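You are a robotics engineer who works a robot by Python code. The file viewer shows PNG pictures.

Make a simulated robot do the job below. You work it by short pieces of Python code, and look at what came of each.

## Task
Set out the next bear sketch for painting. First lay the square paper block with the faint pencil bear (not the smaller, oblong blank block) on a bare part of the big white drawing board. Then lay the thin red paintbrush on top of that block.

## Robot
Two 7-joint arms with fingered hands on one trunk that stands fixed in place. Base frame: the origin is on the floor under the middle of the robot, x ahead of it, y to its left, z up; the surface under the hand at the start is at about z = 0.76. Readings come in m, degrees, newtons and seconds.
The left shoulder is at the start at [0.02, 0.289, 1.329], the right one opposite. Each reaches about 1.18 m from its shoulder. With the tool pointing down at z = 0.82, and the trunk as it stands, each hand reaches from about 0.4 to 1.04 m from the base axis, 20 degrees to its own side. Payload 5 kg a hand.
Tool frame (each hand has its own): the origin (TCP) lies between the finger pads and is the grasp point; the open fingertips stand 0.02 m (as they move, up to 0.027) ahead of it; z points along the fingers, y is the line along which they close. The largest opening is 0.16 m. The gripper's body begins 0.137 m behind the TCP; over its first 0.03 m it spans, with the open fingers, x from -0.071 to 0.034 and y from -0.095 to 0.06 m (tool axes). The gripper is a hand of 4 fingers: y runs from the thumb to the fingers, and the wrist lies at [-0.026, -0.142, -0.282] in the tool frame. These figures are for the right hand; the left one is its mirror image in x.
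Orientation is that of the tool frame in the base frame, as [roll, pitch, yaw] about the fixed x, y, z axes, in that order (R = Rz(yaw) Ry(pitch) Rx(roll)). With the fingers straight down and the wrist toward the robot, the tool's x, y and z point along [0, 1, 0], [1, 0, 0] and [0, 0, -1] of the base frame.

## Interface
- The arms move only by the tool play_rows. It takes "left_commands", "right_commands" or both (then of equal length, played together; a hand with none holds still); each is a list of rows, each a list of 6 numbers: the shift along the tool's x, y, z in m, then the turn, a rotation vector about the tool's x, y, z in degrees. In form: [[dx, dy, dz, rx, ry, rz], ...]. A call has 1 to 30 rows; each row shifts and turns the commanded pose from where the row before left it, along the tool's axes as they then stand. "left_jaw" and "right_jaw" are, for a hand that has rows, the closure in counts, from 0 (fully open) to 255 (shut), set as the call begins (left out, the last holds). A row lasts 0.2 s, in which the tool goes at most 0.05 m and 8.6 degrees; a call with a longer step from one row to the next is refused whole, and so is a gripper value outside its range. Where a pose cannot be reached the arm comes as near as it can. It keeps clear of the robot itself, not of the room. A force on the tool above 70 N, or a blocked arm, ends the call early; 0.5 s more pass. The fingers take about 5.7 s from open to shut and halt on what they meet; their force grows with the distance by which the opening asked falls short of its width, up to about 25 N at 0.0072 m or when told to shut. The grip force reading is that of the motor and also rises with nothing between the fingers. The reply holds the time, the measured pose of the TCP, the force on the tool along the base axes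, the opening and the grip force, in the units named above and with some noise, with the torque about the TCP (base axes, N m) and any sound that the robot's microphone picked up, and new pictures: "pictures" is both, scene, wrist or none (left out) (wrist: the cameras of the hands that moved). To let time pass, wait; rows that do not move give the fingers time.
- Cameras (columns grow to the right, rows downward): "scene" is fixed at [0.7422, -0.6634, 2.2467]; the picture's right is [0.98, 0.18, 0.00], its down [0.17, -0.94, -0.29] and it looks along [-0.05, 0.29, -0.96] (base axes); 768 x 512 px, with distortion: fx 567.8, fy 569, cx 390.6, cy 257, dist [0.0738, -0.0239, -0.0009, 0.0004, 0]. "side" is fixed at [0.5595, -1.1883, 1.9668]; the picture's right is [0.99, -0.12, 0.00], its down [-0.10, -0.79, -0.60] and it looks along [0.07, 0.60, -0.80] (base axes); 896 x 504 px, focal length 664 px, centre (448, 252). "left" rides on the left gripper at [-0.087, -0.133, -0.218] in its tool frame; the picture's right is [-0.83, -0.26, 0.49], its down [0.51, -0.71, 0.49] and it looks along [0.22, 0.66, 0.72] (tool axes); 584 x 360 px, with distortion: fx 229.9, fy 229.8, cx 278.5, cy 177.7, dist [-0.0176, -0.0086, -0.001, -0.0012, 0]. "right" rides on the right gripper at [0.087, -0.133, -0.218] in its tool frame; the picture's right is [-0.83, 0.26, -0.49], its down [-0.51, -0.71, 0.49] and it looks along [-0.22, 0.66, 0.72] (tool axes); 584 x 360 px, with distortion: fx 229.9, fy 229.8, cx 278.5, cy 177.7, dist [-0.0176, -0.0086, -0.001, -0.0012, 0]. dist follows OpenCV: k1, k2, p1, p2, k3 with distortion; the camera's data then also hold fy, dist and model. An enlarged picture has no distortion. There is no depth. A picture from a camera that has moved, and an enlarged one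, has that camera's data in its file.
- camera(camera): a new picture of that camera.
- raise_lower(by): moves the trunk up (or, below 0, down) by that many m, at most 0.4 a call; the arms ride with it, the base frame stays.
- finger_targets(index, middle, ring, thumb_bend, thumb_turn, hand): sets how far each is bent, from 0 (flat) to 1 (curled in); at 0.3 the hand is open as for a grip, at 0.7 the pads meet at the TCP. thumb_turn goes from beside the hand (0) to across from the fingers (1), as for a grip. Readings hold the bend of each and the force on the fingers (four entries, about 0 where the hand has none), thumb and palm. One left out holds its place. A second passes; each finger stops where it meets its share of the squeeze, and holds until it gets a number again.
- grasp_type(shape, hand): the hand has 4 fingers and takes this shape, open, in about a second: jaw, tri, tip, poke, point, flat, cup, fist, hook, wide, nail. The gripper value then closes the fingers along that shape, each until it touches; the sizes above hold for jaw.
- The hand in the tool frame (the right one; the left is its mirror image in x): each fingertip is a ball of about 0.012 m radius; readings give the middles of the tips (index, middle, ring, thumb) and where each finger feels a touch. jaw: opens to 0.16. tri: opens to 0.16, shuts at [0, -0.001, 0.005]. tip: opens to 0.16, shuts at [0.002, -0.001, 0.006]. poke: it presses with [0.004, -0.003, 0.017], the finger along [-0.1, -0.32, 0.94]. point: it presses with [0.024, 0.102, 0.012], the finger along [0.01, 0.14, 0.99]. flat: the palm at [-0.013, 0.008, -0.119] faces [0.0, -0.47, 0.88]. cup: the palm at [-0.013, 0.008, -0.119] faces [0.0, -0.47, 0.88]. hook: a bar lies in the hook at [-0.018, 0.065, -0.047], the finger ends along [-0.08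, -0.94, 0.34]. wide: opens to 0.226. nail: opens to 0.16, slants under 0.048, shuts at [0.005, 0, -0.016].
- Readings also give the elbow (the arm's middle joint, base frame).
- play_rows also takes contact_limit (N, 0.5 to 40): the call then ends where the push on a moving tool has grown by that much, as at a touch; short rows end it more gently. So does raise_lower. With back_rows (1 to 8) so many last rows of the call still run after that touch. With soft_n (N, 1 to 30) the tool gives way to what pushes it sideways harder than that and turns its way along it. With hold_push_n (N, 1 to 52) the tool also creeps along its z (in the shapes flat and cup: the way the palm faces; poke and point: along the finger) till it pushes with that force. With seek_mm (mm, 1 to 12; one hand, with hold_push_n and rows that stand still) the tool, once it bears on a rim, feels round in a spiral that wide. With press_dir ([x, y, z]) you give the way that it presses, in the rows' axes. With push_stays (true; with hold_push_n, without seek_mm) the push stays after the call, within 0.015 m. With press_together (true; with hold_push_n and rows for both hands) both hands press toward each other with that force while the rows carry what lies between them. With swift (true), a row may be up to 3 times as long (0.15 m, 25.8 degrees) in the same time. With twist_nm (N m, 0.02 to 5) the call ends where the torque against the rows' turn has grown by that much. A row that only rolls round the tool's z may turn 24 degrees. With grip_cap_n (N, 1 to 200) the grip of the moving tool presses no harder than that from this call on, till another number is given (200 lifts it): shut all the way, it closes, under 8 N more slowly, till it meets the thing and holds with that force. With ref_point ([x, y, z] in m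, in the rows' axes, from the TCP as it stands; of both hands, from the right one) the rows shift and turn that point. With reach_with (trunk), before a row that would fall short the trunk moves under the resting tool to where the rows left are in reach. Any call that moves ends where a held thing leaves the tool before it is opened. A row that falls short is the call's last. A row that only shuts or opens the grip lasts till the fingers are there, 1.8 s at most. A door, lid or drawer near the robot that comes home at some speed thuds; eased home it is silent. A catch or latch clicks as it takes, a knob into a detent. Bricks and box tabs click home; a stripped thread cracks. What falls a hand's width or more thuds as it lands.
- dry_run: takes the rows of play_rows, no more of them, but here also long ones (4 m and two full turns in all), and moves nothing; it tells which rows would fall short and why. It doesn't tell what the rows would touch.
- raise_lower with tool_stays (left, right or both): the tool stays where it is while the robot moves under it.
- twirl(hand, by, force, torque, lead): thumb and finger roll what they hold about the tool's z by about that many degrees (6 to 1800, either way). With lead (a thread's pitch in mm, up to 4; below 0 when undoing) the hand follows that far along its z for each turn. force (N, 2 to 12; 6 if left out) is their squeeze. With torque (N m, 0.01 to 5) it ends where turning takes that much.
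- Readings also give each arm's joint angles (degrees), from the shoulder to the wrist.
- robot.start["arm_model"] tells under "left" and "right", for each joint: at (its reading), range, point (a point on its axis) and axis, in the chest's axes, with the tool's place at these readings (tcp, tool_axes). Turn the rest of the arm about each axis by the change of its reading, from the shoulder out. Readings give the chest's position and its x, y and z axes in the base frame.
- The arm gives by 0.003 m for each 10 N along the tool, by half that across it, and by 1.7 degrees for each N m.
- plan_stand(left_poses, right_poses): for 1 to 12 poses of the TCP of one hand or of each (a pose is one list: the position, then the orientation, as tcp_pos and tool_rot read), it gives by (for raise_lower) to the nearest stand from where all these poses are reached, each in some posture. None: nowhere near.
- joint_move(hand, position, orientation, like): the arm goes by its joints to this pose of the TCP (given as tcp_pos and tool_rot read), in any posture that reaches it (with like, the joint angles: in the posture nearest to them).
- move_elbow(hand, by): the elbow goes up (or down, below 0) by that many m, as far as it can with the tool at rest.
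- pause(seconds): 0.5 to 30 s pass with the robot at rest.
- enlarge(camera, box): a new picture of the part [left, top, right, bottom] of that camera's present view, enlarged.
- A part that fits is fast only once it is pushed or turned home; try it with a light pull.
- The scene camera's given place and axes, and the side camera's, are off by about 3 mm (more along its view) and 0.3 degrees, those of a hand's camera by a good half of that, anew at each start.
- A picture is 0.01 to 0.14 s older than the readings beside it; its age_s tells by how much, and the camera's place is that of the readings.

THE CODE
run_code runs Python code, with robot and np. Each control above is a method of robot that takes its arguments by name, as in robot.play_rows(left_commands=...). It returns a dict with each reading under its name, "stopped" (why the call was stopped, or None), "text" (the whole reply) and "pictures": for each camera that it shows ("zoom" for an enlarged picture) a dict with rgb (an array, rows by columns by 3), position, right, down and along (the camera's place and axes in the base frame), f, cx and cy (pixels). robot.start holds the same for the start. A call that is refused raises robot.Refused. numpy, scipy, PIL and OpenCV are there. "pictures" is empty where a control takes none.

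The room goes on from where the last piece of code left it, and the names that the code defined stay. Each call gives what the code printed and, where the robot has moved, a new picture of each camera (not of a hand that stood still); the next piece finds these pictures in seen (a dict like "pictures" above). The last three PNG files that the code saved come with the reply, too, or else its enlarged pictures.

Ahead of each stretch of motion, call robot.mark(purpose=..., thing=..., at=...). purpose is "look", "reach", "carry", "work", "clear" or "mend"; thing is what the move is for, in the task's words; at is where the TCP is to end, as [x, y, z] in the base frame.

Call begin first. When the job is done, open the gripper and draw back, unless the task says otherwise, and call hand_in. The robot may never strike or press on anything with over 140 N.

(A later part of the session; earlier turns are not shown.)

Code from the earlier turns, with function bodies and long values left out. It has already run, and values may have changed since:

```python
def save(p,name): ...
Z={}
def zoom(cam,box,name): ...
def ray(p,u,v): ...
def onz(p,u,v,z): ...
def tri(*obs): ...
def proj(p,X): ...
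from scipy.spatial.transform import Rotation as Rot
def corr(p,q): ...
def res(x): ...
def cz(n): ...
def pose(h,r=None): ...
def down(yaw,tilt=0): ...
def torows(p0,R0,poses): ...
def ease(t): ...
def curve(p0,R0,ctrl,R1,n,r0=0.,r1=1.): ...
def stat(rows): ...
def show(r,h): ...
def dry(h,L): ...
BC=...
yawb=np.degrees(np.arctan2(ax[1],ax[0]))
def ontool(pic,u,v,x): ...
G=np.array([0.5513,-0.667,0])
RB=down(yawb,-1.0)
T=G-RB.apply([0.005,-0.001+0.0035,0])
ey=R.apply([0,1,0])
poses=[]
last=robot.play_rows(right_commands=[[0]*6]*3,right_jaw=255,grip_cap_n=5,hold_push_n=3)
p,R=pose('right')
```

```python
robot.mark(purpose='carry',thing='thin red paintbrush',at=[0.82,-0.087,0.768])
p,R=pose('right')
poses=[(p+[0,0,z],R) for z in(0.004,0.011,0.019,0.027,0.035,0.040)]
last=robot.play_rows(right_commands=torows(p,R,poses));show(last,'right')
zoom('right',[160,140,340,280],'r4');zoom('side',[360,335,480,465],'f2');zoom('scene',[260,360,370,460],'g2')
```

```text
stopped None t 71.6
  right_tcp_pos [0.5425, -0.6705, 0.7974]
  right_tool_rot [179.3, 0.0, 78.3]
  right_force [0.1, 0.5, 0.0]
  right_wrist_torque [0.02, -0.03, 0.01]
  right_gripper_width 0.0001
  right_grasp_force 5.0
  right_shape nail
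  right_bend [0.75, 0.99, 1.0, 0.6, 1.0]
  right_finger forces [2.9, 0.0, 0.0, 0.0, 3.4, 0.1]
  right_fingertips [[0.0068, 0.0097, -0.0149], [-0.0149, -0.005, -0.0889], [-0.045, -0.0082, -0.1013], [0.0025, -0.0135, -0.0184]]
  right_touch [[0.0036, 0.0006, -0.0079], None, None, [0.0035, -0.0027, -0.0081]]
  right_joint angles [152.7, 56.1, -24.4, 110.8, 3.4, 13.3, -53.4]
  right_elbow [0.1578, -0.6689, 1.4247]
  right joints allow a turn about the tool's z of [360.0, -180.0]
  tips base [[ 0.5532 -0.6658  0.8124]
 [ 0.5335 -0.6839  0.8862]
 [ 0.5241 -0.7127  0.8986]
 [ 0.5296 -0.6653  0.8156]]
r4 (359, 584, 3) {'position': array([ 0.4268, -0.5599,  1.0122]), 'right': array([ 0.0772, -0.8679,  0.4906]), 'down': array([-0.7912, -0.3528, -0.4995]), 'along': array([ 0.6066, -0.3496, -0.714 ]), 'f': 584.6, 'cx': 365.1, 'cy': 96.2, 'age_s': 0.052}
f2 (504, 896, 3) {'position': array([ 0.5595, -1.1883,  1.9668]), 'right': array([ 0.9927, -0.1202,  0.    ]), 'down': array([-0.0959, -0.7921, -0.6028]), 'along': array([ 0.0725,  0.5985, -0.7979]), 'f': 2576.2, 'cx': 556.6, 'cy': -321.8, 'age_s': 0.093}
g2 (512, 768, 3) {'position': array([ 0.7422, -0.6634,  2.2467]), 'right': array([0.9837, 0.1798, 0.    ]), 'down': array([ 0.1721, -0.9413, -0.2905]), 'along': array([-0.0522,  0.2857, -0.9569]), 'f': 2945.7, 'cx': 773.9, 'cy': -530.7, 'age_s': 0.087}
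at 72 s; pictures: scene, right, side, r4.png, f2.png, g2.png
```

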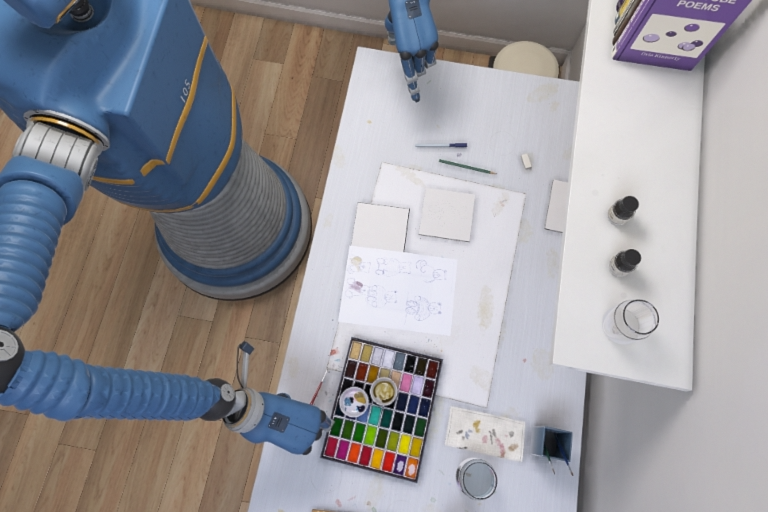

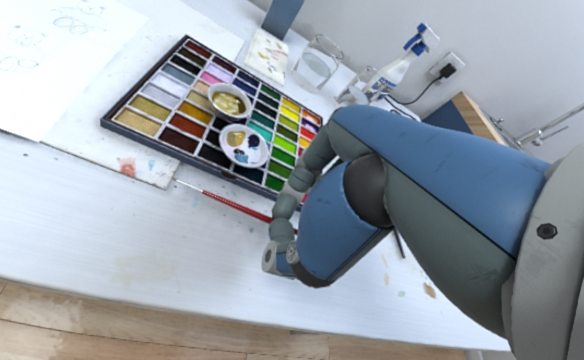

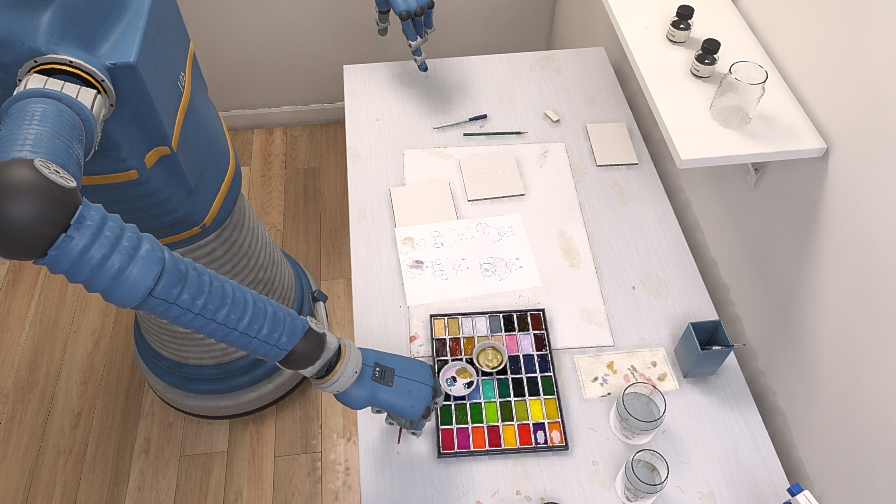

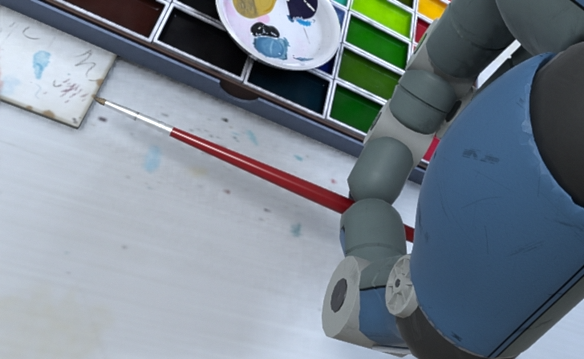

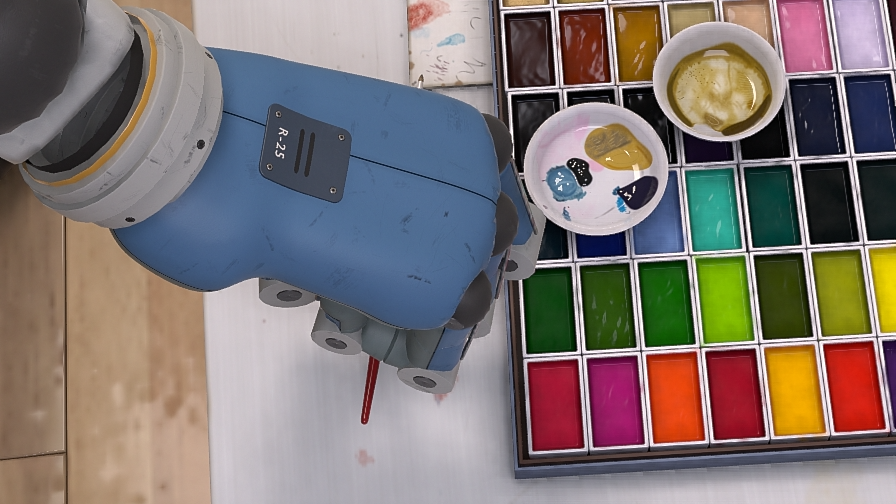

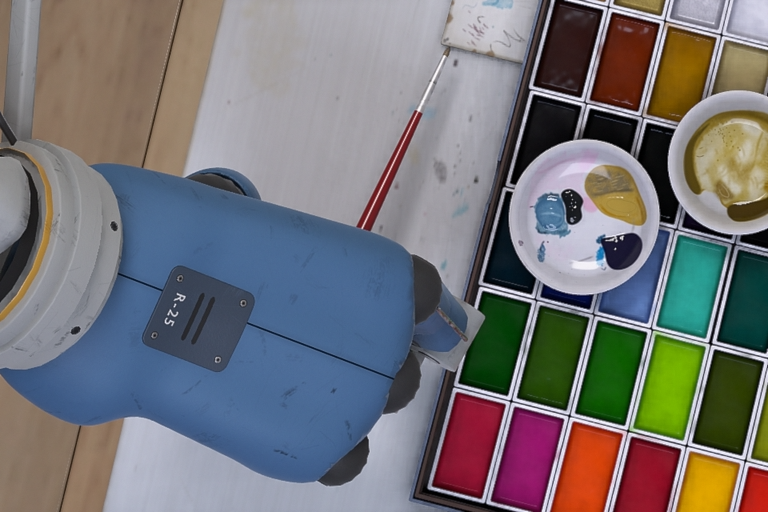

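```python
p,R=pose('right')
tip,e=tri((Z['r4'],95,98),(cz('g2'),449,46),(cz('f2'),421,74));print(tip,e,R.inv().apply(tip-p))
fer,e=tri((Z['r4'],172,131),(cz('g2'),418,112));print(fer,e,R.inv().apply(fer-p))
g=p+R.apply([0.0035,-0.001,-0.006]);d=(tip-g)/np.linalg.norm(tip-g);print(d,np.degrees(np.arcsin(d[2])),np.linalg.norm(tip-g))
end=tip-0.204*d;print(end,proj(cz('f2'),end))
```

```text
[ 0.5682 -0.546   0.779 ] [0.0016, 0.0009, 0.0007] [ 0.1271 -0.0003  0.0184]
[ 0.561  -0.5802  0.7849] [0.0008, 0.0008] [ 0.0922 -0.0004  0.0125]
[ 0.2069  0.959  -0.1936] -11.16574005501463 0.12602068955184545
[ 0.526  -0.7416  0.8185] [[364.0861 421.8953]]
at 72 s; pictures: none, as the robot has not moved
```

```python
zoom('right',[160,140,340,280],'r5')
print(np.abs(Z['r5']['rgb'].astype(int)-Z['r4']['rgb']).mean())
def redline(im):
    im=im.astype(int);m=(im[...,0]>im[...,1]+55)&(im[...,0]>im[...,2]+50);m[:120]=0;m[:,:160]=0;m[:,330:]=0
    v,u=np.nonzero(m);return np.polyval(np.polyfit(u,v,1),[180,320])
print(redline(Z['r4']['rgb']),redline(Z['r5']['rgb']))
cen=BC.mean(0);gt=np.array([0.0035,-0.001,-0.006])
def plan(yaw,zg):
    RP=down(yaw,-1)*Rot.from_euler('y',9,degrees=True)
    dd=np.array([np.cos(np.radians(yaw)),np.sin(np.radians(yaw)),0])
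    g=cen-0.031*dd;g[2]=zg
    return g-RP.apply(gt),RP
for yaw in(46.5,136.5):
    T,RP=plan(yaw,0.80);print(T,RP.apply(R.inv().apply(d)))
    poses=curve(p,R,[[0.535,-0.65,0.90],[0.60,-0.30,0.87],[T[0],T[1]-0.01,0.86],T],RP,26,r0=0.15,r1=0.9)
    rows=torows(p,R,poses+[(T-[0,0,0.03],RP)]);print(stat(rows));print(robot.dry_run(right_commands=rows)['text'])
```

```text
r5 (359, 584, 3) {'position': array([ 0.4268, -0.5598,  1.0122]), 'right': array([ 0.0772, -0.8679,  0.4907]), 'down': array([-0.7912, -0.3528, -0.4995]), 'along': array([ 0.6066, -0.3497, -0.714 ]), 'f': 584.6, 'cx': 365.1, 'cy': 96.2, 'age_s': 0.055}
7.029112768853105
[134.7366 194.7946] [134.7239 194.7748]
[ 0.7824 -0.0959  0.7935] [ 0.6925  0.7205 -0.0378]
(27, np.float64(0.05607308741676786), np.float64(2.68883746941986))
every row is in reach
right fingertips at the last pose, as now bent (base frame): [[0.793, -0.101, 0.778], [0.759, -0.114, 0.848], [0.734, -0.134, 0.855], [0.772, -0.087, 0.78]]
[ 0.8297 -0.0931  0.7935] [-0.7205  0.6925 -0.0378]
(27, np.float64(0.05798584812687901), np.float64(4.820478000702405))
every row is in reach
right fingertips at the last pose, as now bent (base frame): [[0.833, -0.084, 0.778], [0.847, -0.118, 0.848], [0.867, -0.143, 0.855], [0.82, -0.105, 0.78]]
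at 75 s; pictures: scene, side, r5.png
```

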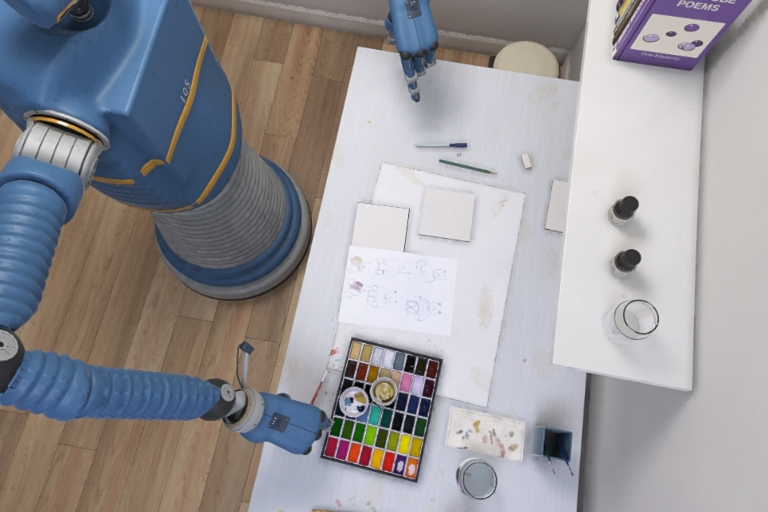

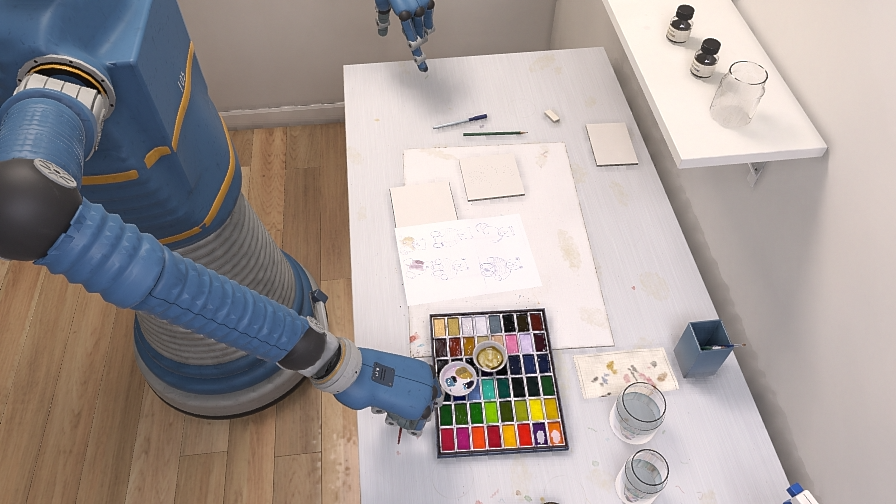

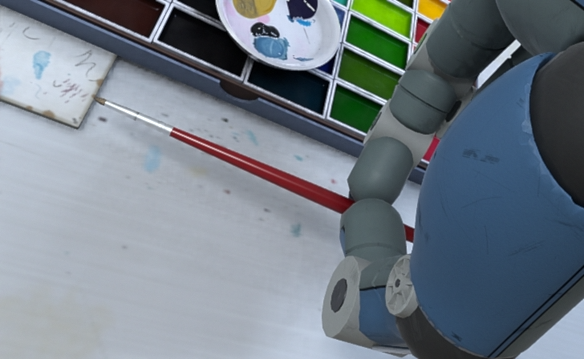

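```python
T,RP=plan(46.5,0.80)
robot.mark(purpose='carry',thing='thin red paintbrush',at=[float(T[0]),float(T[1]),0.767])
rows=torows(p,R,curve(p,R,[[0.535,-0.64,0.90],[0.60,-0.33,0.87],[T[0],T[1]-0.02,0.86],T],RP,30,r0=0.1,r1=0.85));print(stat(rows))
last=robot.play_rows(right_commands=rows);show(last,'right')
zoom('right',[130,120,370,320],'r4');zoom('side',[440,130,580,235],'b2');zoom('scene',[390,165,520,275],'a2')
```

```text
(30, np.float64(0.047435514217295395), np.float64(2.332439667683717))
stopped None t 82.2
  right_tcp_pos [0.7825, -0.0971, 0.7935]
  right_tool_rot [178.9, -9.2, 46.9]
  right_force [-0.2, -0.3, 0.3]
  right_wrist_torque [0.0, 0.0, -0.01]
  right_gripper_width 0.0001
  right_grasp_force 5.1
  right_shape nail
  right_bend [0.75, 0.99, 1.0, 0.6, 1.0]
  right_finger forces [2.8, 0.1, 0.1, 0.0, 3.2, 0.1]
  right_fingertips [[0.0068, 0.0097, -0.0149], [-0.0149, -0.005, -0.0889], [-0.045, -0.0082, -0.1013], [0.0033, -0.0128, -0.0178]]
  right_touch [[0.0031, 0.001, -0.008], None, None, [0.0034, -0.0029, -0.0079]]
  right_joint angles [116.1, -6.4, 24.6, 88.9, 82.2, 45.0, -35.9]
  right_elbow [0.4303, -0.2278, 1.3952]
  right joints allow a turn about the tool's z of [90.0, -170.0]
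  tips base [[ 0.7923 -0.1004  0.8095]
 [ 0.7579 -0.1136  0.8788]
 [ 0.7337 -0.1344  0.8861]
 [ 0.7732 -0.0878  0.8114]]
r4 (359, 584, 3) {'position': array([0.7172, 0.0325, 1.0183]), 'right': array([-0.4358, -0.8289,  0.3508]), 'down': array([-0.7965,  0.1736, -0.5792]), 'along': array([ 0.4192, -0.5318, -0.7358]), 'f': 405.8, 'cx': 343.4, 'cy': 102.4, 'age_s': 0.055}
b2 (504, 896, 3) {'position': array([ 0.5595, -1.1883,  1.9668]), 'right': array([ 0.9927, -0.1202,  0.    ]), 'down': array([-0.0959, -0.7921, -0.6028]), 'along': array([ 0.0725,  0.5985, -0.7979]), 'f': 3189.6, 'cx': 150.4, 'cy': 585.6, 'age_s': 0.049}
a2 (512, 768, 3) {'position': array([ 0.7422, -0.6634,  2.2467]), 'right': array([0.9837, 0.1798, 0.    ]), 'down': array([ 0.1721, -0.9413, -0.2905]), 'along': array([-0.0522,  0.2857, -0.9569]), 'f': 2655.4, 'cx': 83.9, 'cy': 428.1, 'age_s': 0.099}
at 83 s; pictures: scene, right, side, r4.png, b2.png, a2.png
```

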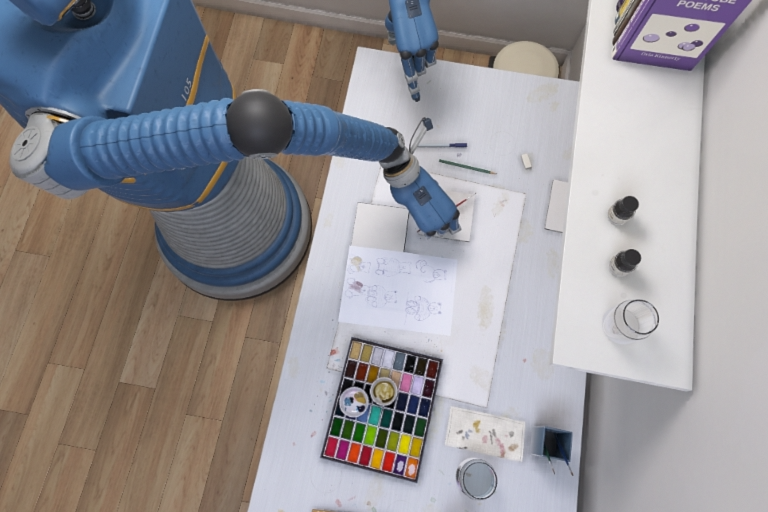

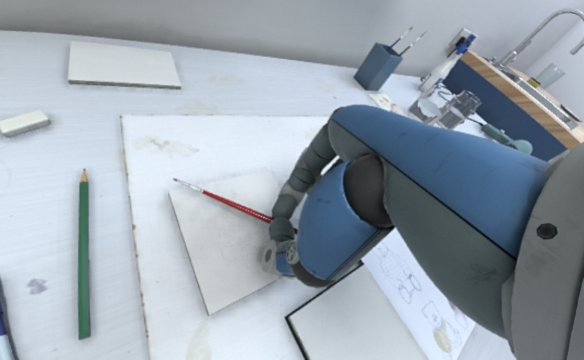

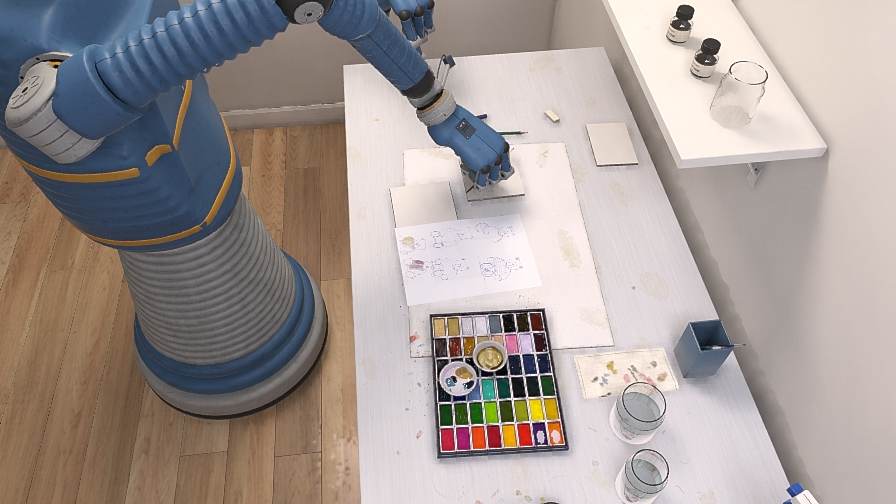

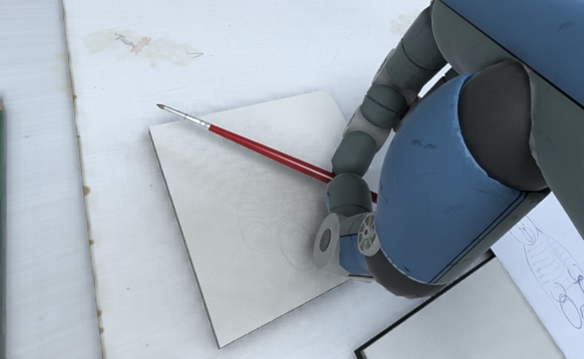

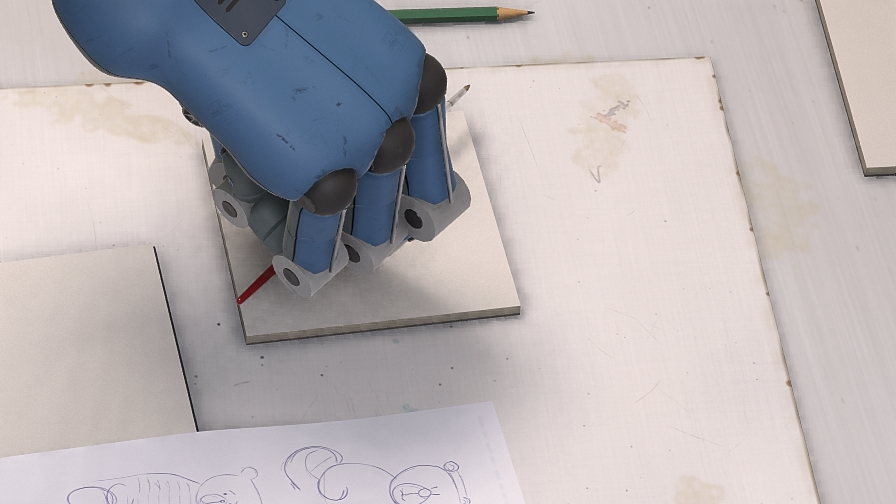

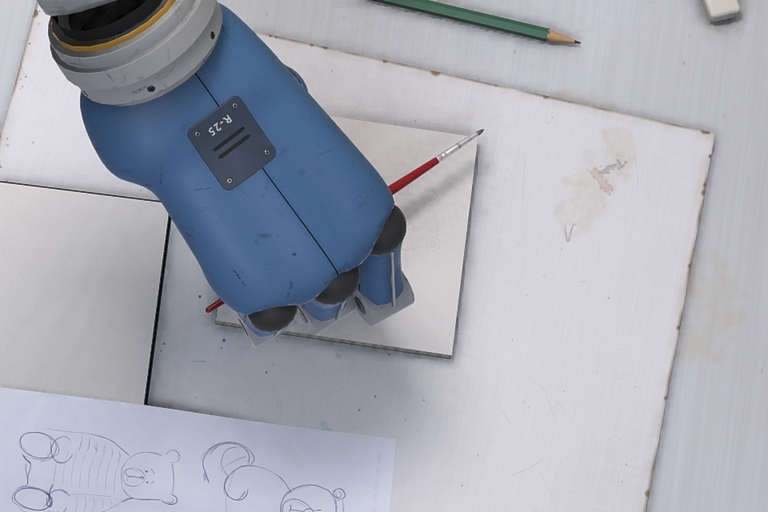

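```python
p,R=pose('right')
tip,e=tri((Z['r4'],157,104),(cz('a2'),483,130),(cz('b2'),469,85));print(tip,e)
end,e=tri((cz('a2'),207,310),(cz('b2'),238,302));print(end,e,BC)
dd=(BC[1]-BC[3]);dd[2]=0;dd/=np.linalg.norm(dd);nn=np.array([-dd[1],dd[0],0])
off=((tip+end)/2-cen)@nn;print('side offset',off,'along',((tip+end)/2-cen)@dd)
if abs(off)<0.006 and tip[2]>0.785:
    q=p-nn*off
    poses=[(np.array([q[0],q[1],z]),R) for z in(0.789,0.784,0.779,0.775,0.772,0.770,0.7685,0.767,0.766,0.765,0.764,0.763,0.762)]
    last=robot.play_rows(right_commands=torows(p,R,poses),contact_limit=2);show(last,'right')
    p,R=pose('right');print([p+R.apply(t) for t in last.get('right_touch',[]) if t])
zoom('right',[130,120,370,320],'r4');zoom('side',[440,130,580,235],'b2');zoom('left',[215,75,335,165],'l4')
```

```text
[ 0.8725 -0.0049  0.7929] [0.0007, 0.0005, 0.0003]
[ 0.7307 -0.149   0.8021] [0.0002, 0.0002] [[ 0.7328 -0.0022  0.7678]
 [ 0.8729  0.0012  0.7685]
 [ 0.8764 -0.1385  0.7682]
 [ 0.7365 -0.1437  0.7709]]
side offset -0.0020032530372386 along -0.006602637809520876
stopped stopped in row 10 (right hand): the force on the tool changed by as much as was asked; the commanded pose now lies on the row's line, as far along as the tool got t 87.7
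  right_tcp_pos [0.781, -0.0962, 0.7655]
  right_tool_rot [178.9, -9.2, 46.9]
  right_force [1.3, 1.2, 0.7]
  right_wrist_torque [0.04, -0.03, 0.03]
  right_gripper_width 0.0001
  right_grasp_force 4.9
  right_shape nail
  right_bend [0.75, 0.99, 1.0, 0.6, 1.0]
  right_finger forces [4.0, 0.0, 0.1, 0.1, 3.8, 0.0]
  right_fingertips [[0.0074, 0.0092, -0.0146], [-0.0149, -0.005, -0.0889], [-0.045, -0.0082, -0.1013], [0.0033, -0.0128, -0.0178]]
  right_touch [[0.0048, 0.0009, -0.0082], None, None, [0.0037, -0.0033, -0.0078]]
  right_joint angles [113.4, -7.1, 23.8, 87.6, 80.3, 44.7, -33.8]
  right_elbow [0.4391, -0.2189, 1.3767]
  right joints allow a turn about the tool's z of [80.0, -170.0]
  tips base [[ 0.7909 -0.0987  0.7813]
 [ 0.7564 -0.1127  0.8508]
 [ 0.7322 -0.1335  0.8581]
 [ 0.7717 -0.0869  0.7834]]
[array([ 0.7839, -0.0942,  0.7744]), array([ 0.7801, -0.0921,  0.7737])]
r4 (359, 584, 3) {'position': array([0.7157, 0.0336, 0.9918]), 'right': array([-0.4364, -0.8281,  0.3519]), 'down': array([-0.796 ,  0.173 , -0.5801]), 'along': array([ 0.4194, -0.5333, -0.7345]), 'f': 405.8, 'cx': 343.4, 'cy': 102.4, 'age_s': 0.051}
b2 (504, 896, 3) {'position': array([ 0.5595, -1.1883,  1.9668]), 'right': array([ 0.9927, -0.1202,  0.    ]), 'down': array([-0.0959, -0.7921, -0.6028]), 'along': array([ 0.0725,  0.5985, -0.7979]), 'f': 3189.6, 'cx': 150.4, 'cy': 585.6, 'age_s': 0.048}
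l4 (359, 584, 3) {'position': array([0.4773, 0.3365, 1.1349]), 'right': array([-0.8547, -0.1933, -0.4818]), 'down': array([ 0.082 ,  0.8662, -0.493 ]), 'along': array([ 0.5127, -0.4609, -0.7244]), 'f': 913.3, 'cx': 305.4, 'cy': 409.7, 'age_s': 0.045}
at 89 s; pictures: scene, right, side, r4.png, b2.png, l4.png
```

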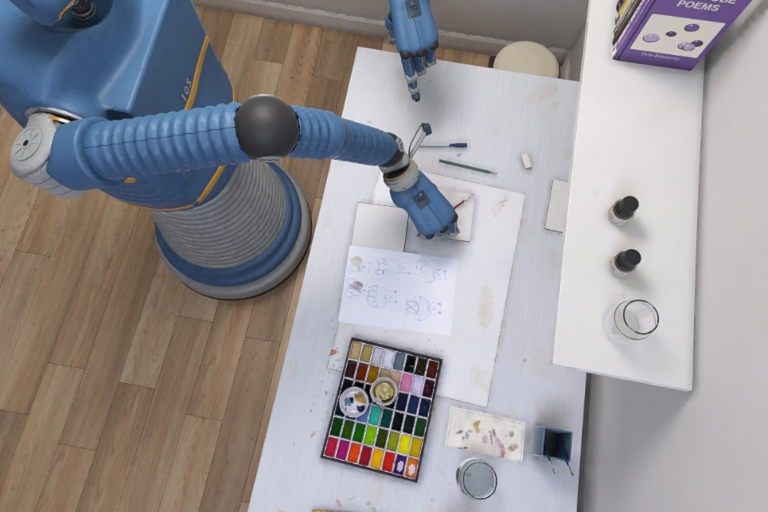

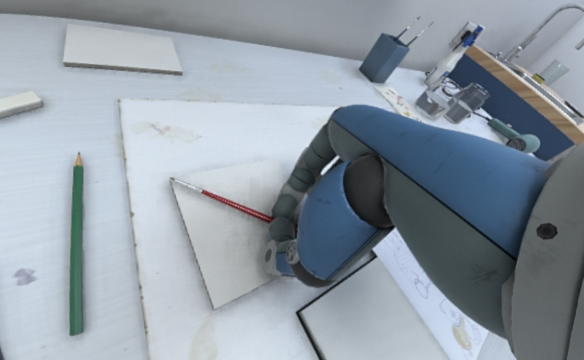

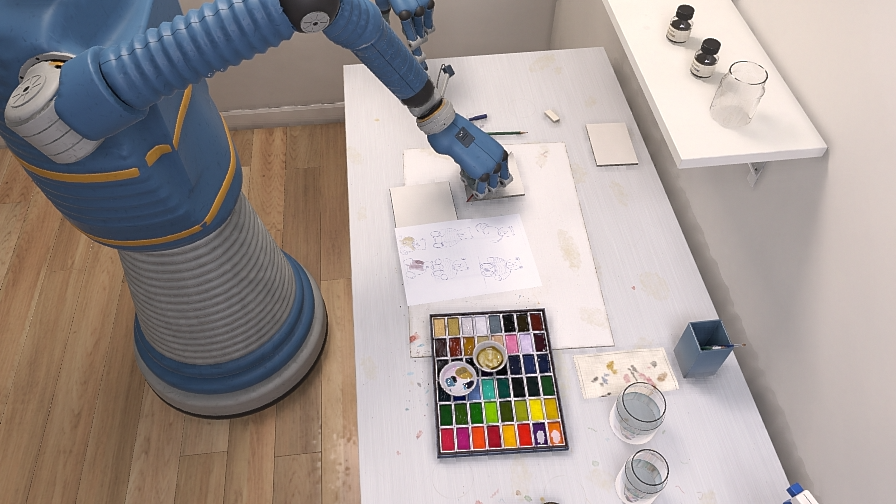

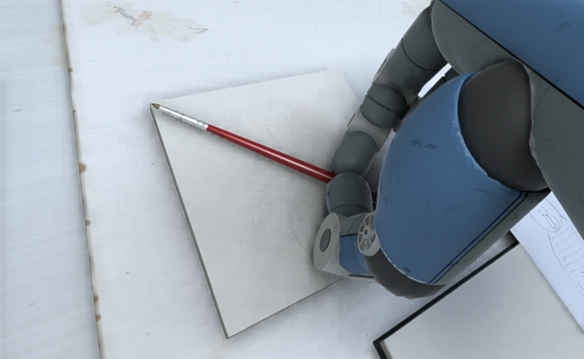

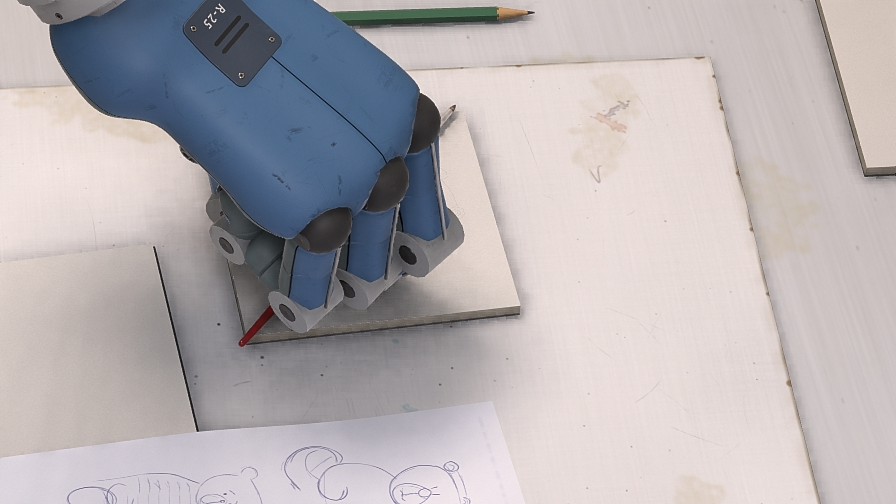

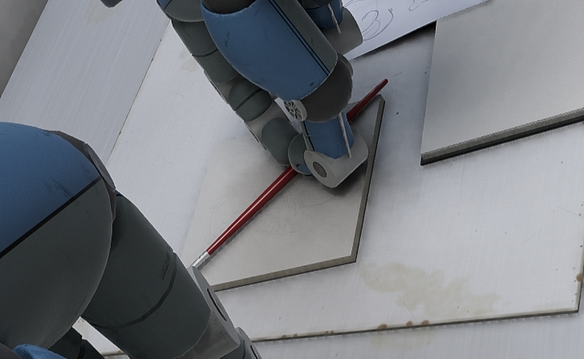

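```python
robot.mark(purpose='clear',thing='thin red paintbrush',at=[0.62,-0.40,0.93])
last=robot.play_rows(right_commands=[[0]*6]*2,right_jaw=226);show(last,'right')
zoom('right',[130,120,370,320],'r4');zoom('side',[440,130,580,235],'b2');zoom('left',[215,75,335,165],'l4')
```

```text
stopped None t 90.5
  right_tcp_pos [0.7812, -0.0951, 0.767]
  right_tool_rot [178.9, -9.2, 46.9]
  right_force [-1.4, 0.6, 3.8]
  right_mean force [0.13, -0.5, 2.1]
  right_wrist_torque [0.03, 0.04, -0.05]
  right_gripper_width 0.0206
  right_grasp_force 5.3
  right_shape nail
  right_bend [0.72, 0.93, 0.95, 0.5, 1.0]
  right_finger forces [0.0, 0.1, 0.0, 0.1, 3.5, 0.0]
  right_fingertips [[0.0059, 0.0225, -0.0146], [-0.0151, -0.0057, -0.0744], [-0.0455, -0.0114, -0.0878], [0.0031, -0.0259, -0.0177]]
  right_touch [None, None, None, [-0.0043, -0.0161, -0.0036]]
  right_joint angles [113.4, -7.1, 23.9, 87.4, 80.5, 44.7, -34.1]
  right_elbow [0.4391, -0.2189, 1.3767]
  right joints allow a turn about the tool's z of [80.0, -170.0]
  tips base [[ 0.7998 -0.1078  0.7828]
 [ 0.7577 -0.1098  0.8379]
 [ 0.7314 -0.1292  0.8462]
 [ 0.7623 -0.0769  0.7845]]
r4 (359, 584, 3) {'position': array([0.7164, 0.0341, 0.9933]), 'right': array([-0.4344, -0.8286,  0.3531]), 'down': array([-0.7978,  0.172 , -0.5779]), 'along': array([ 0.4181, -0.5328, -0.7358]), 'f': 405.8, 'cx': 343.4, 'cy': 102.4, 'age_s': 0.048}
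b2 (504, 896, 3) {'position': array([ 0.5595, -1.1883,  1.9668]), 'right': array([ 0.9927, -0.1202,  0.    ]), 'down': array([-0.0959, -0.7921, -0.6028]), 'along': array([ 0.0725,  0.5985, -0.7979]), 'f': 3189.6, 'cx': 150.4, 'cy': 585.6, 'age_s': 0.088}
l4 (359, 584, 3) {'position': array([0.4773, 0.3364, 1.135 ]), 'right': array([-0.8547, -0.1932, -0.4819]), 'down': array([ 0.0821,  0.8662, -0.4929]), 'along': array([ 0.5127, -0.4608, -0.7244]), 'f': 913.3, 'cx': 305.4, 'cy': 409.7, 'age_s': 0.028}
at 91 s; pictures: scene, right, side, r4.png, b2.png, l4.png
```

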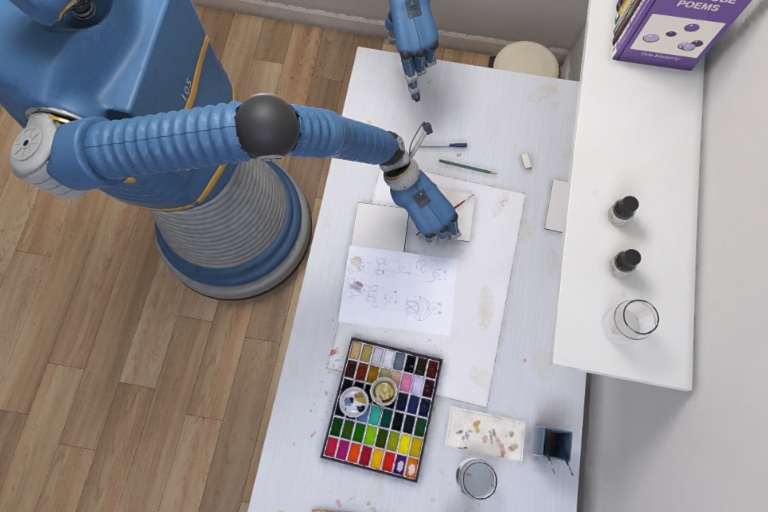

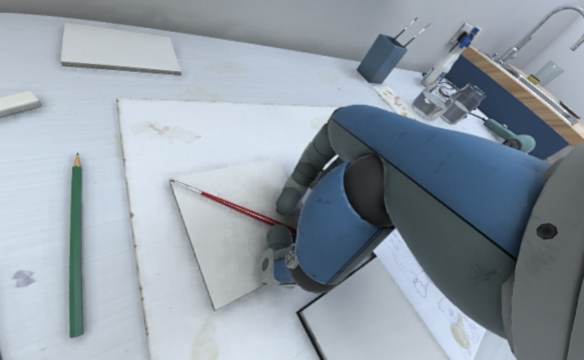

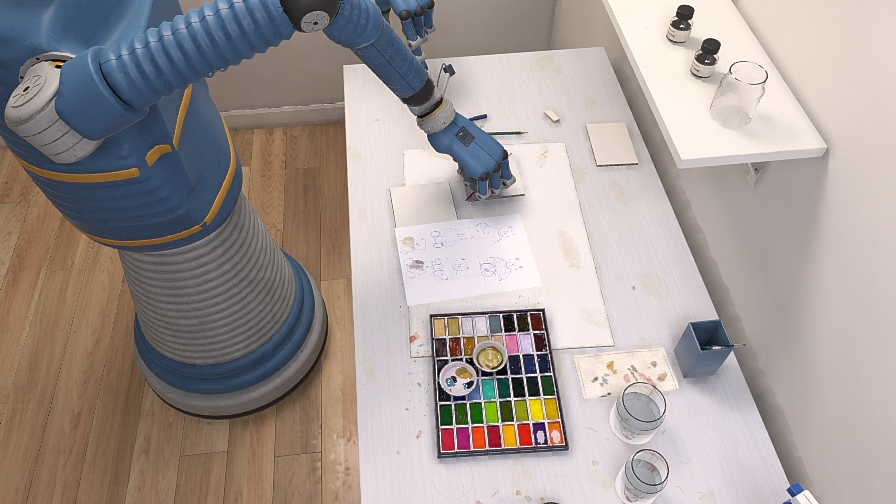

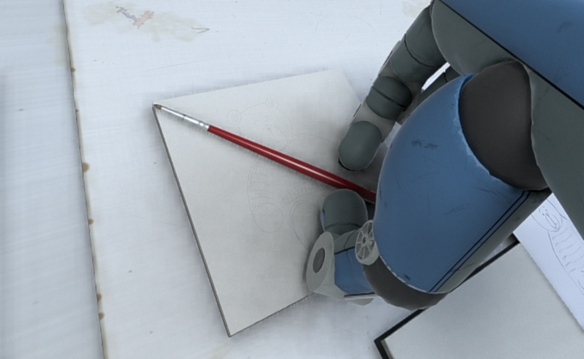

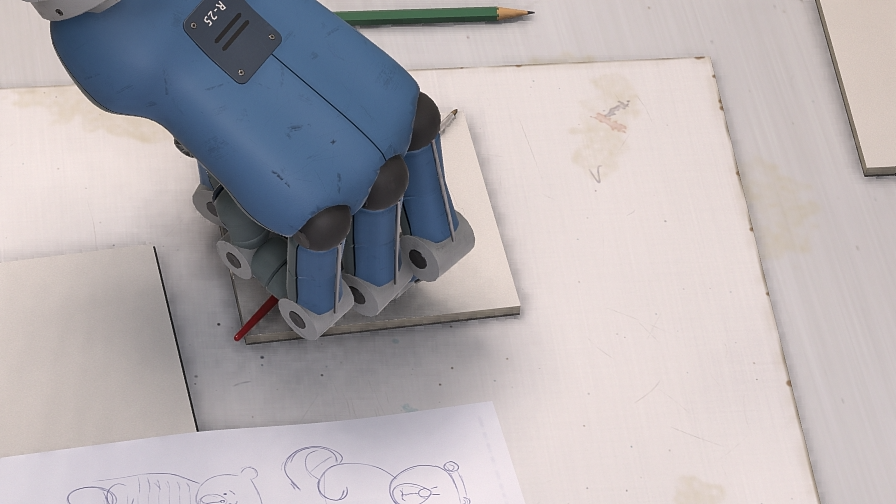

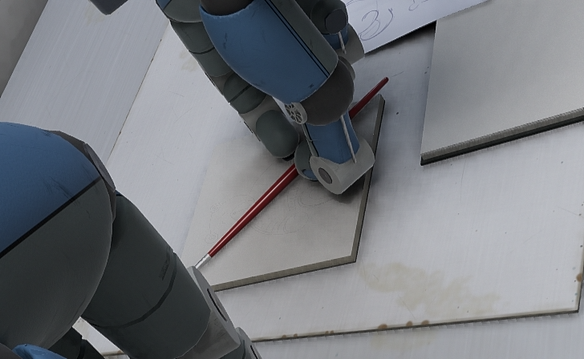

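```python
robot.mark(purpose='clear',thing='thin red paintbrush',at=[0.64,-0.38,0.94])
p,R=pose('right')
up=[(p+[0,0,z],R) for z in(0.004,0.012,0.024)]
p1=up[-1][0]
away=curve(p1,R,[p1+[0,0,0.10],[0.74,-0.18,0.94],[0.64,-0.38,0.94]],down(80),20,r0=0.1)
t=robot.dry_run(right_commands=torows(p,R,up+away))['text'];print(t,stat(torows(p1,R,away)))
if 'every row is in reach' in t:
    last=robot.play_rows(right_commands=torows(p,R,up))
    last=robot.play_rows(right_commands=torows(p1,R,away),right_jaw=0);show(last,'right')
zoom('scene',[390,165,520,275],'a2');zoom('side',[440,130,580,235],'b2');zoom('left',[215,75,335,165],'l4')
```

```text
every row is in reach
right fingertips at the last pose, as now bent (base frame): [[0.661, -0.377, 0.956], [0.631, -0.393, 1.015], [0.62, -0.421, 1.028], [0.618, -0.372, 0.959]] (20, np.float64(0.0320814608504494), np.float64(3.0409879157213586))
stopped None t 97.8
  right_tcp_pos [0.6378, -0.3791, 0.9407]
  right_tool_rot [-179.9, 0.5, 79.7]
  right_force [-0.4, 0.3, 0.1]
  right_wrist_torque [0.05, 0.0, -0.01]
  right_gripper_width 0.1576
  right_grasp_force 0.1
  right_shape nail
  right_bend [0.3, 0.93, 0.95, 0.31, 0.97]
  right_finger forces [0.0, 0.0, 0.0, 0.0, 0.0, 0.0]
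  right_fingertips [[-0.0002, 0.0911, 0.0044], [-0.0158, -0.0047, -0.072], [-0.0455, -0.0114, -0.0878], [-0.0001, -0.0932, 0.0033]]
  right_joint angles [148.9, 27.1, 4.2, 122.7, 53.5, 24.9, -67.6]
  right_elbow [0.2569, -0.4922, 1.5537]
  right joints allow a turn about the tool's z of [340.0, -220.0]
  tips base [[ 0.7274 -0.3956  0.9361]
 [ 0.6306 -0.3932  1.0128]
 [ 0.6187 -0.4211  1.0289]
 [ 0.5461 -0.3626  0.9376]]
a2 (512, 768, 3) {'position': array([ 0.7422, -0.6634,  2.2467]), 'right': array([0.9837, 0.1798, 0.    ]), 'down': array([ 0.1721, -0.9413, -0.2905]), 'along': array([-0.0522,  0.2857, -0.9569]), 'f': 2655.4, 'cx': 83.9, 'cy': 428.1, 'age_s': 0.085}
b2 (504, 896, 3) {'position': array([ 0.5595, -1.1883,  1.9668]), 'right': array([ 0.9927, -0.1202,  0.    ]), 'down': array([-0.0959, -0.7921, -0.6028]), 'along': array([ 0.0725,  0.5985, -0.7979]), 'f': 3189.6, 'cx': 150.4, 'cy': 585.6, 'age_s': 0.091}
l4 (359, 584, 3) {'position': array([0.4789, 0.3347, 1.1371]), 'right': array([-0.8549, -0.1934, -0.4814]), 'down': array([ 0.0815,  0.8664, -0.4927]), 'along': array([ 0.5124, -0.4605, -0.7248]), 'f': 913.3, 'cx': 305.4, 'cy': 409.7, 'age_s': 0.038}
at 99 s; pictures: scene, right, side, a2.png, b2.png, l4.png
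```

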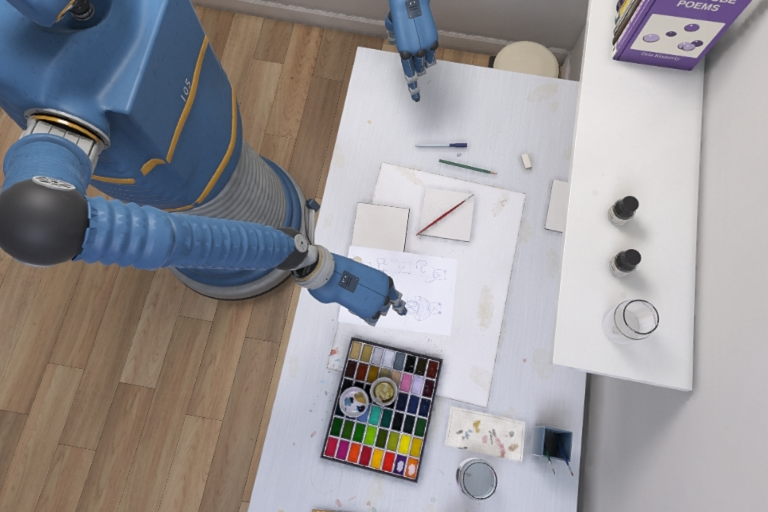

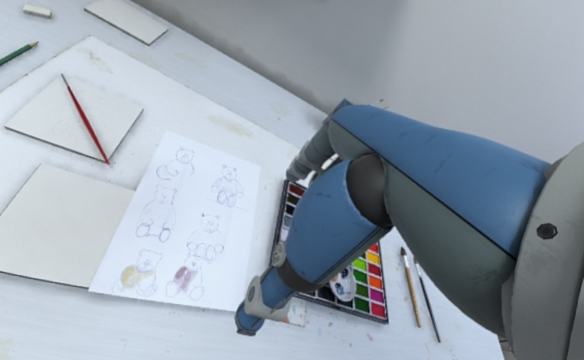

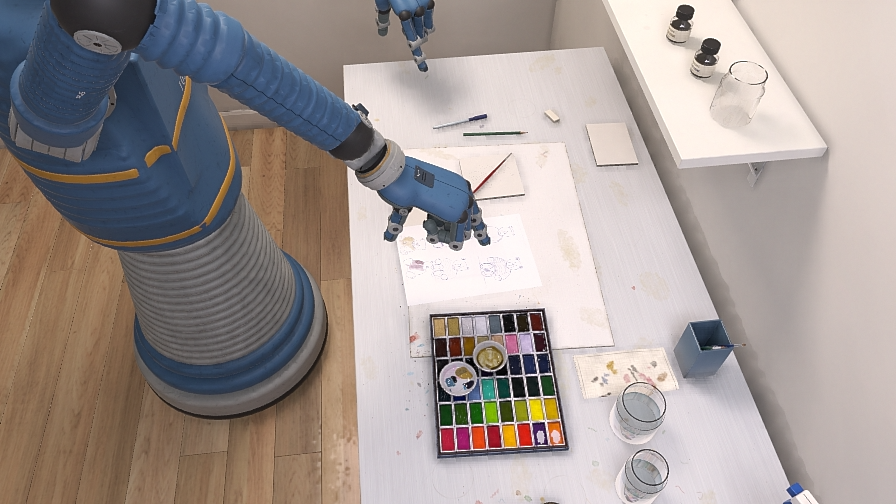

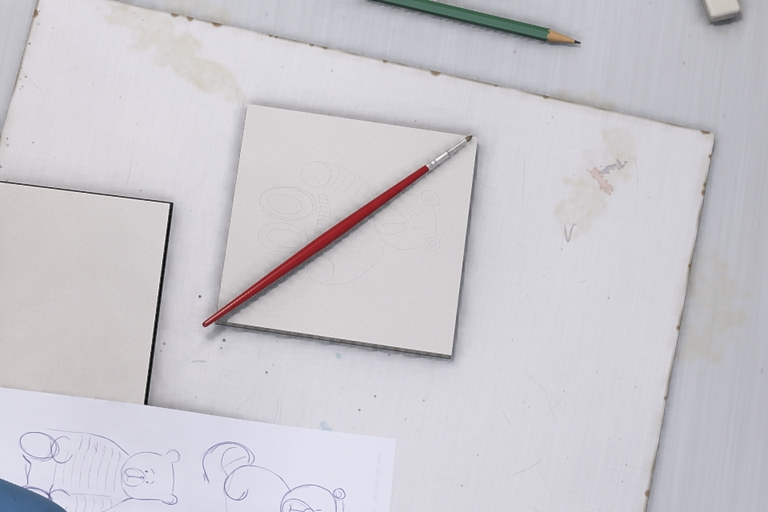

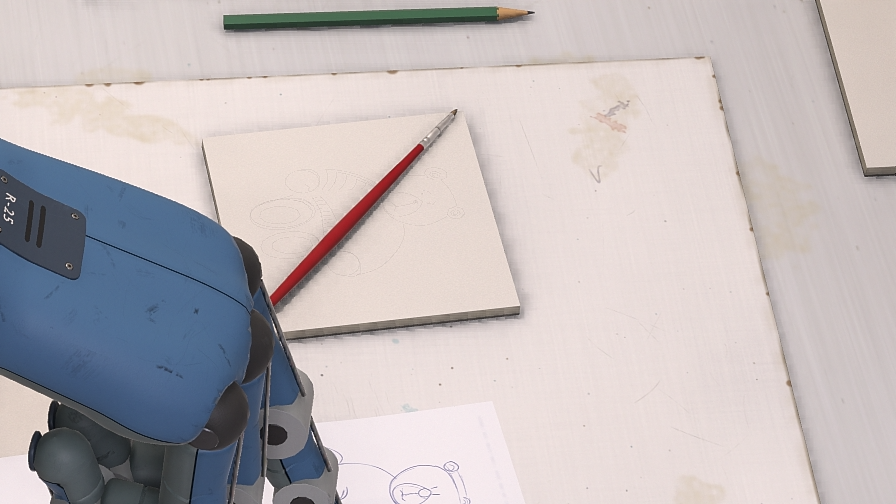

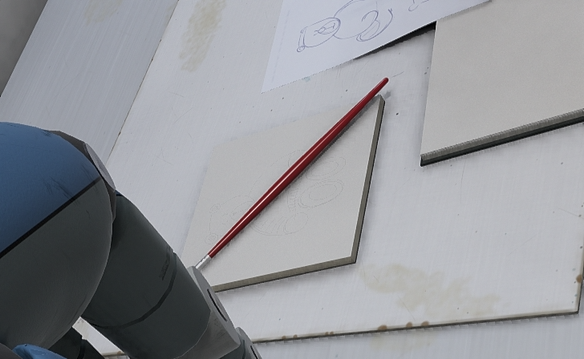

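Request:
hand_in()

```text
Handed in.
```

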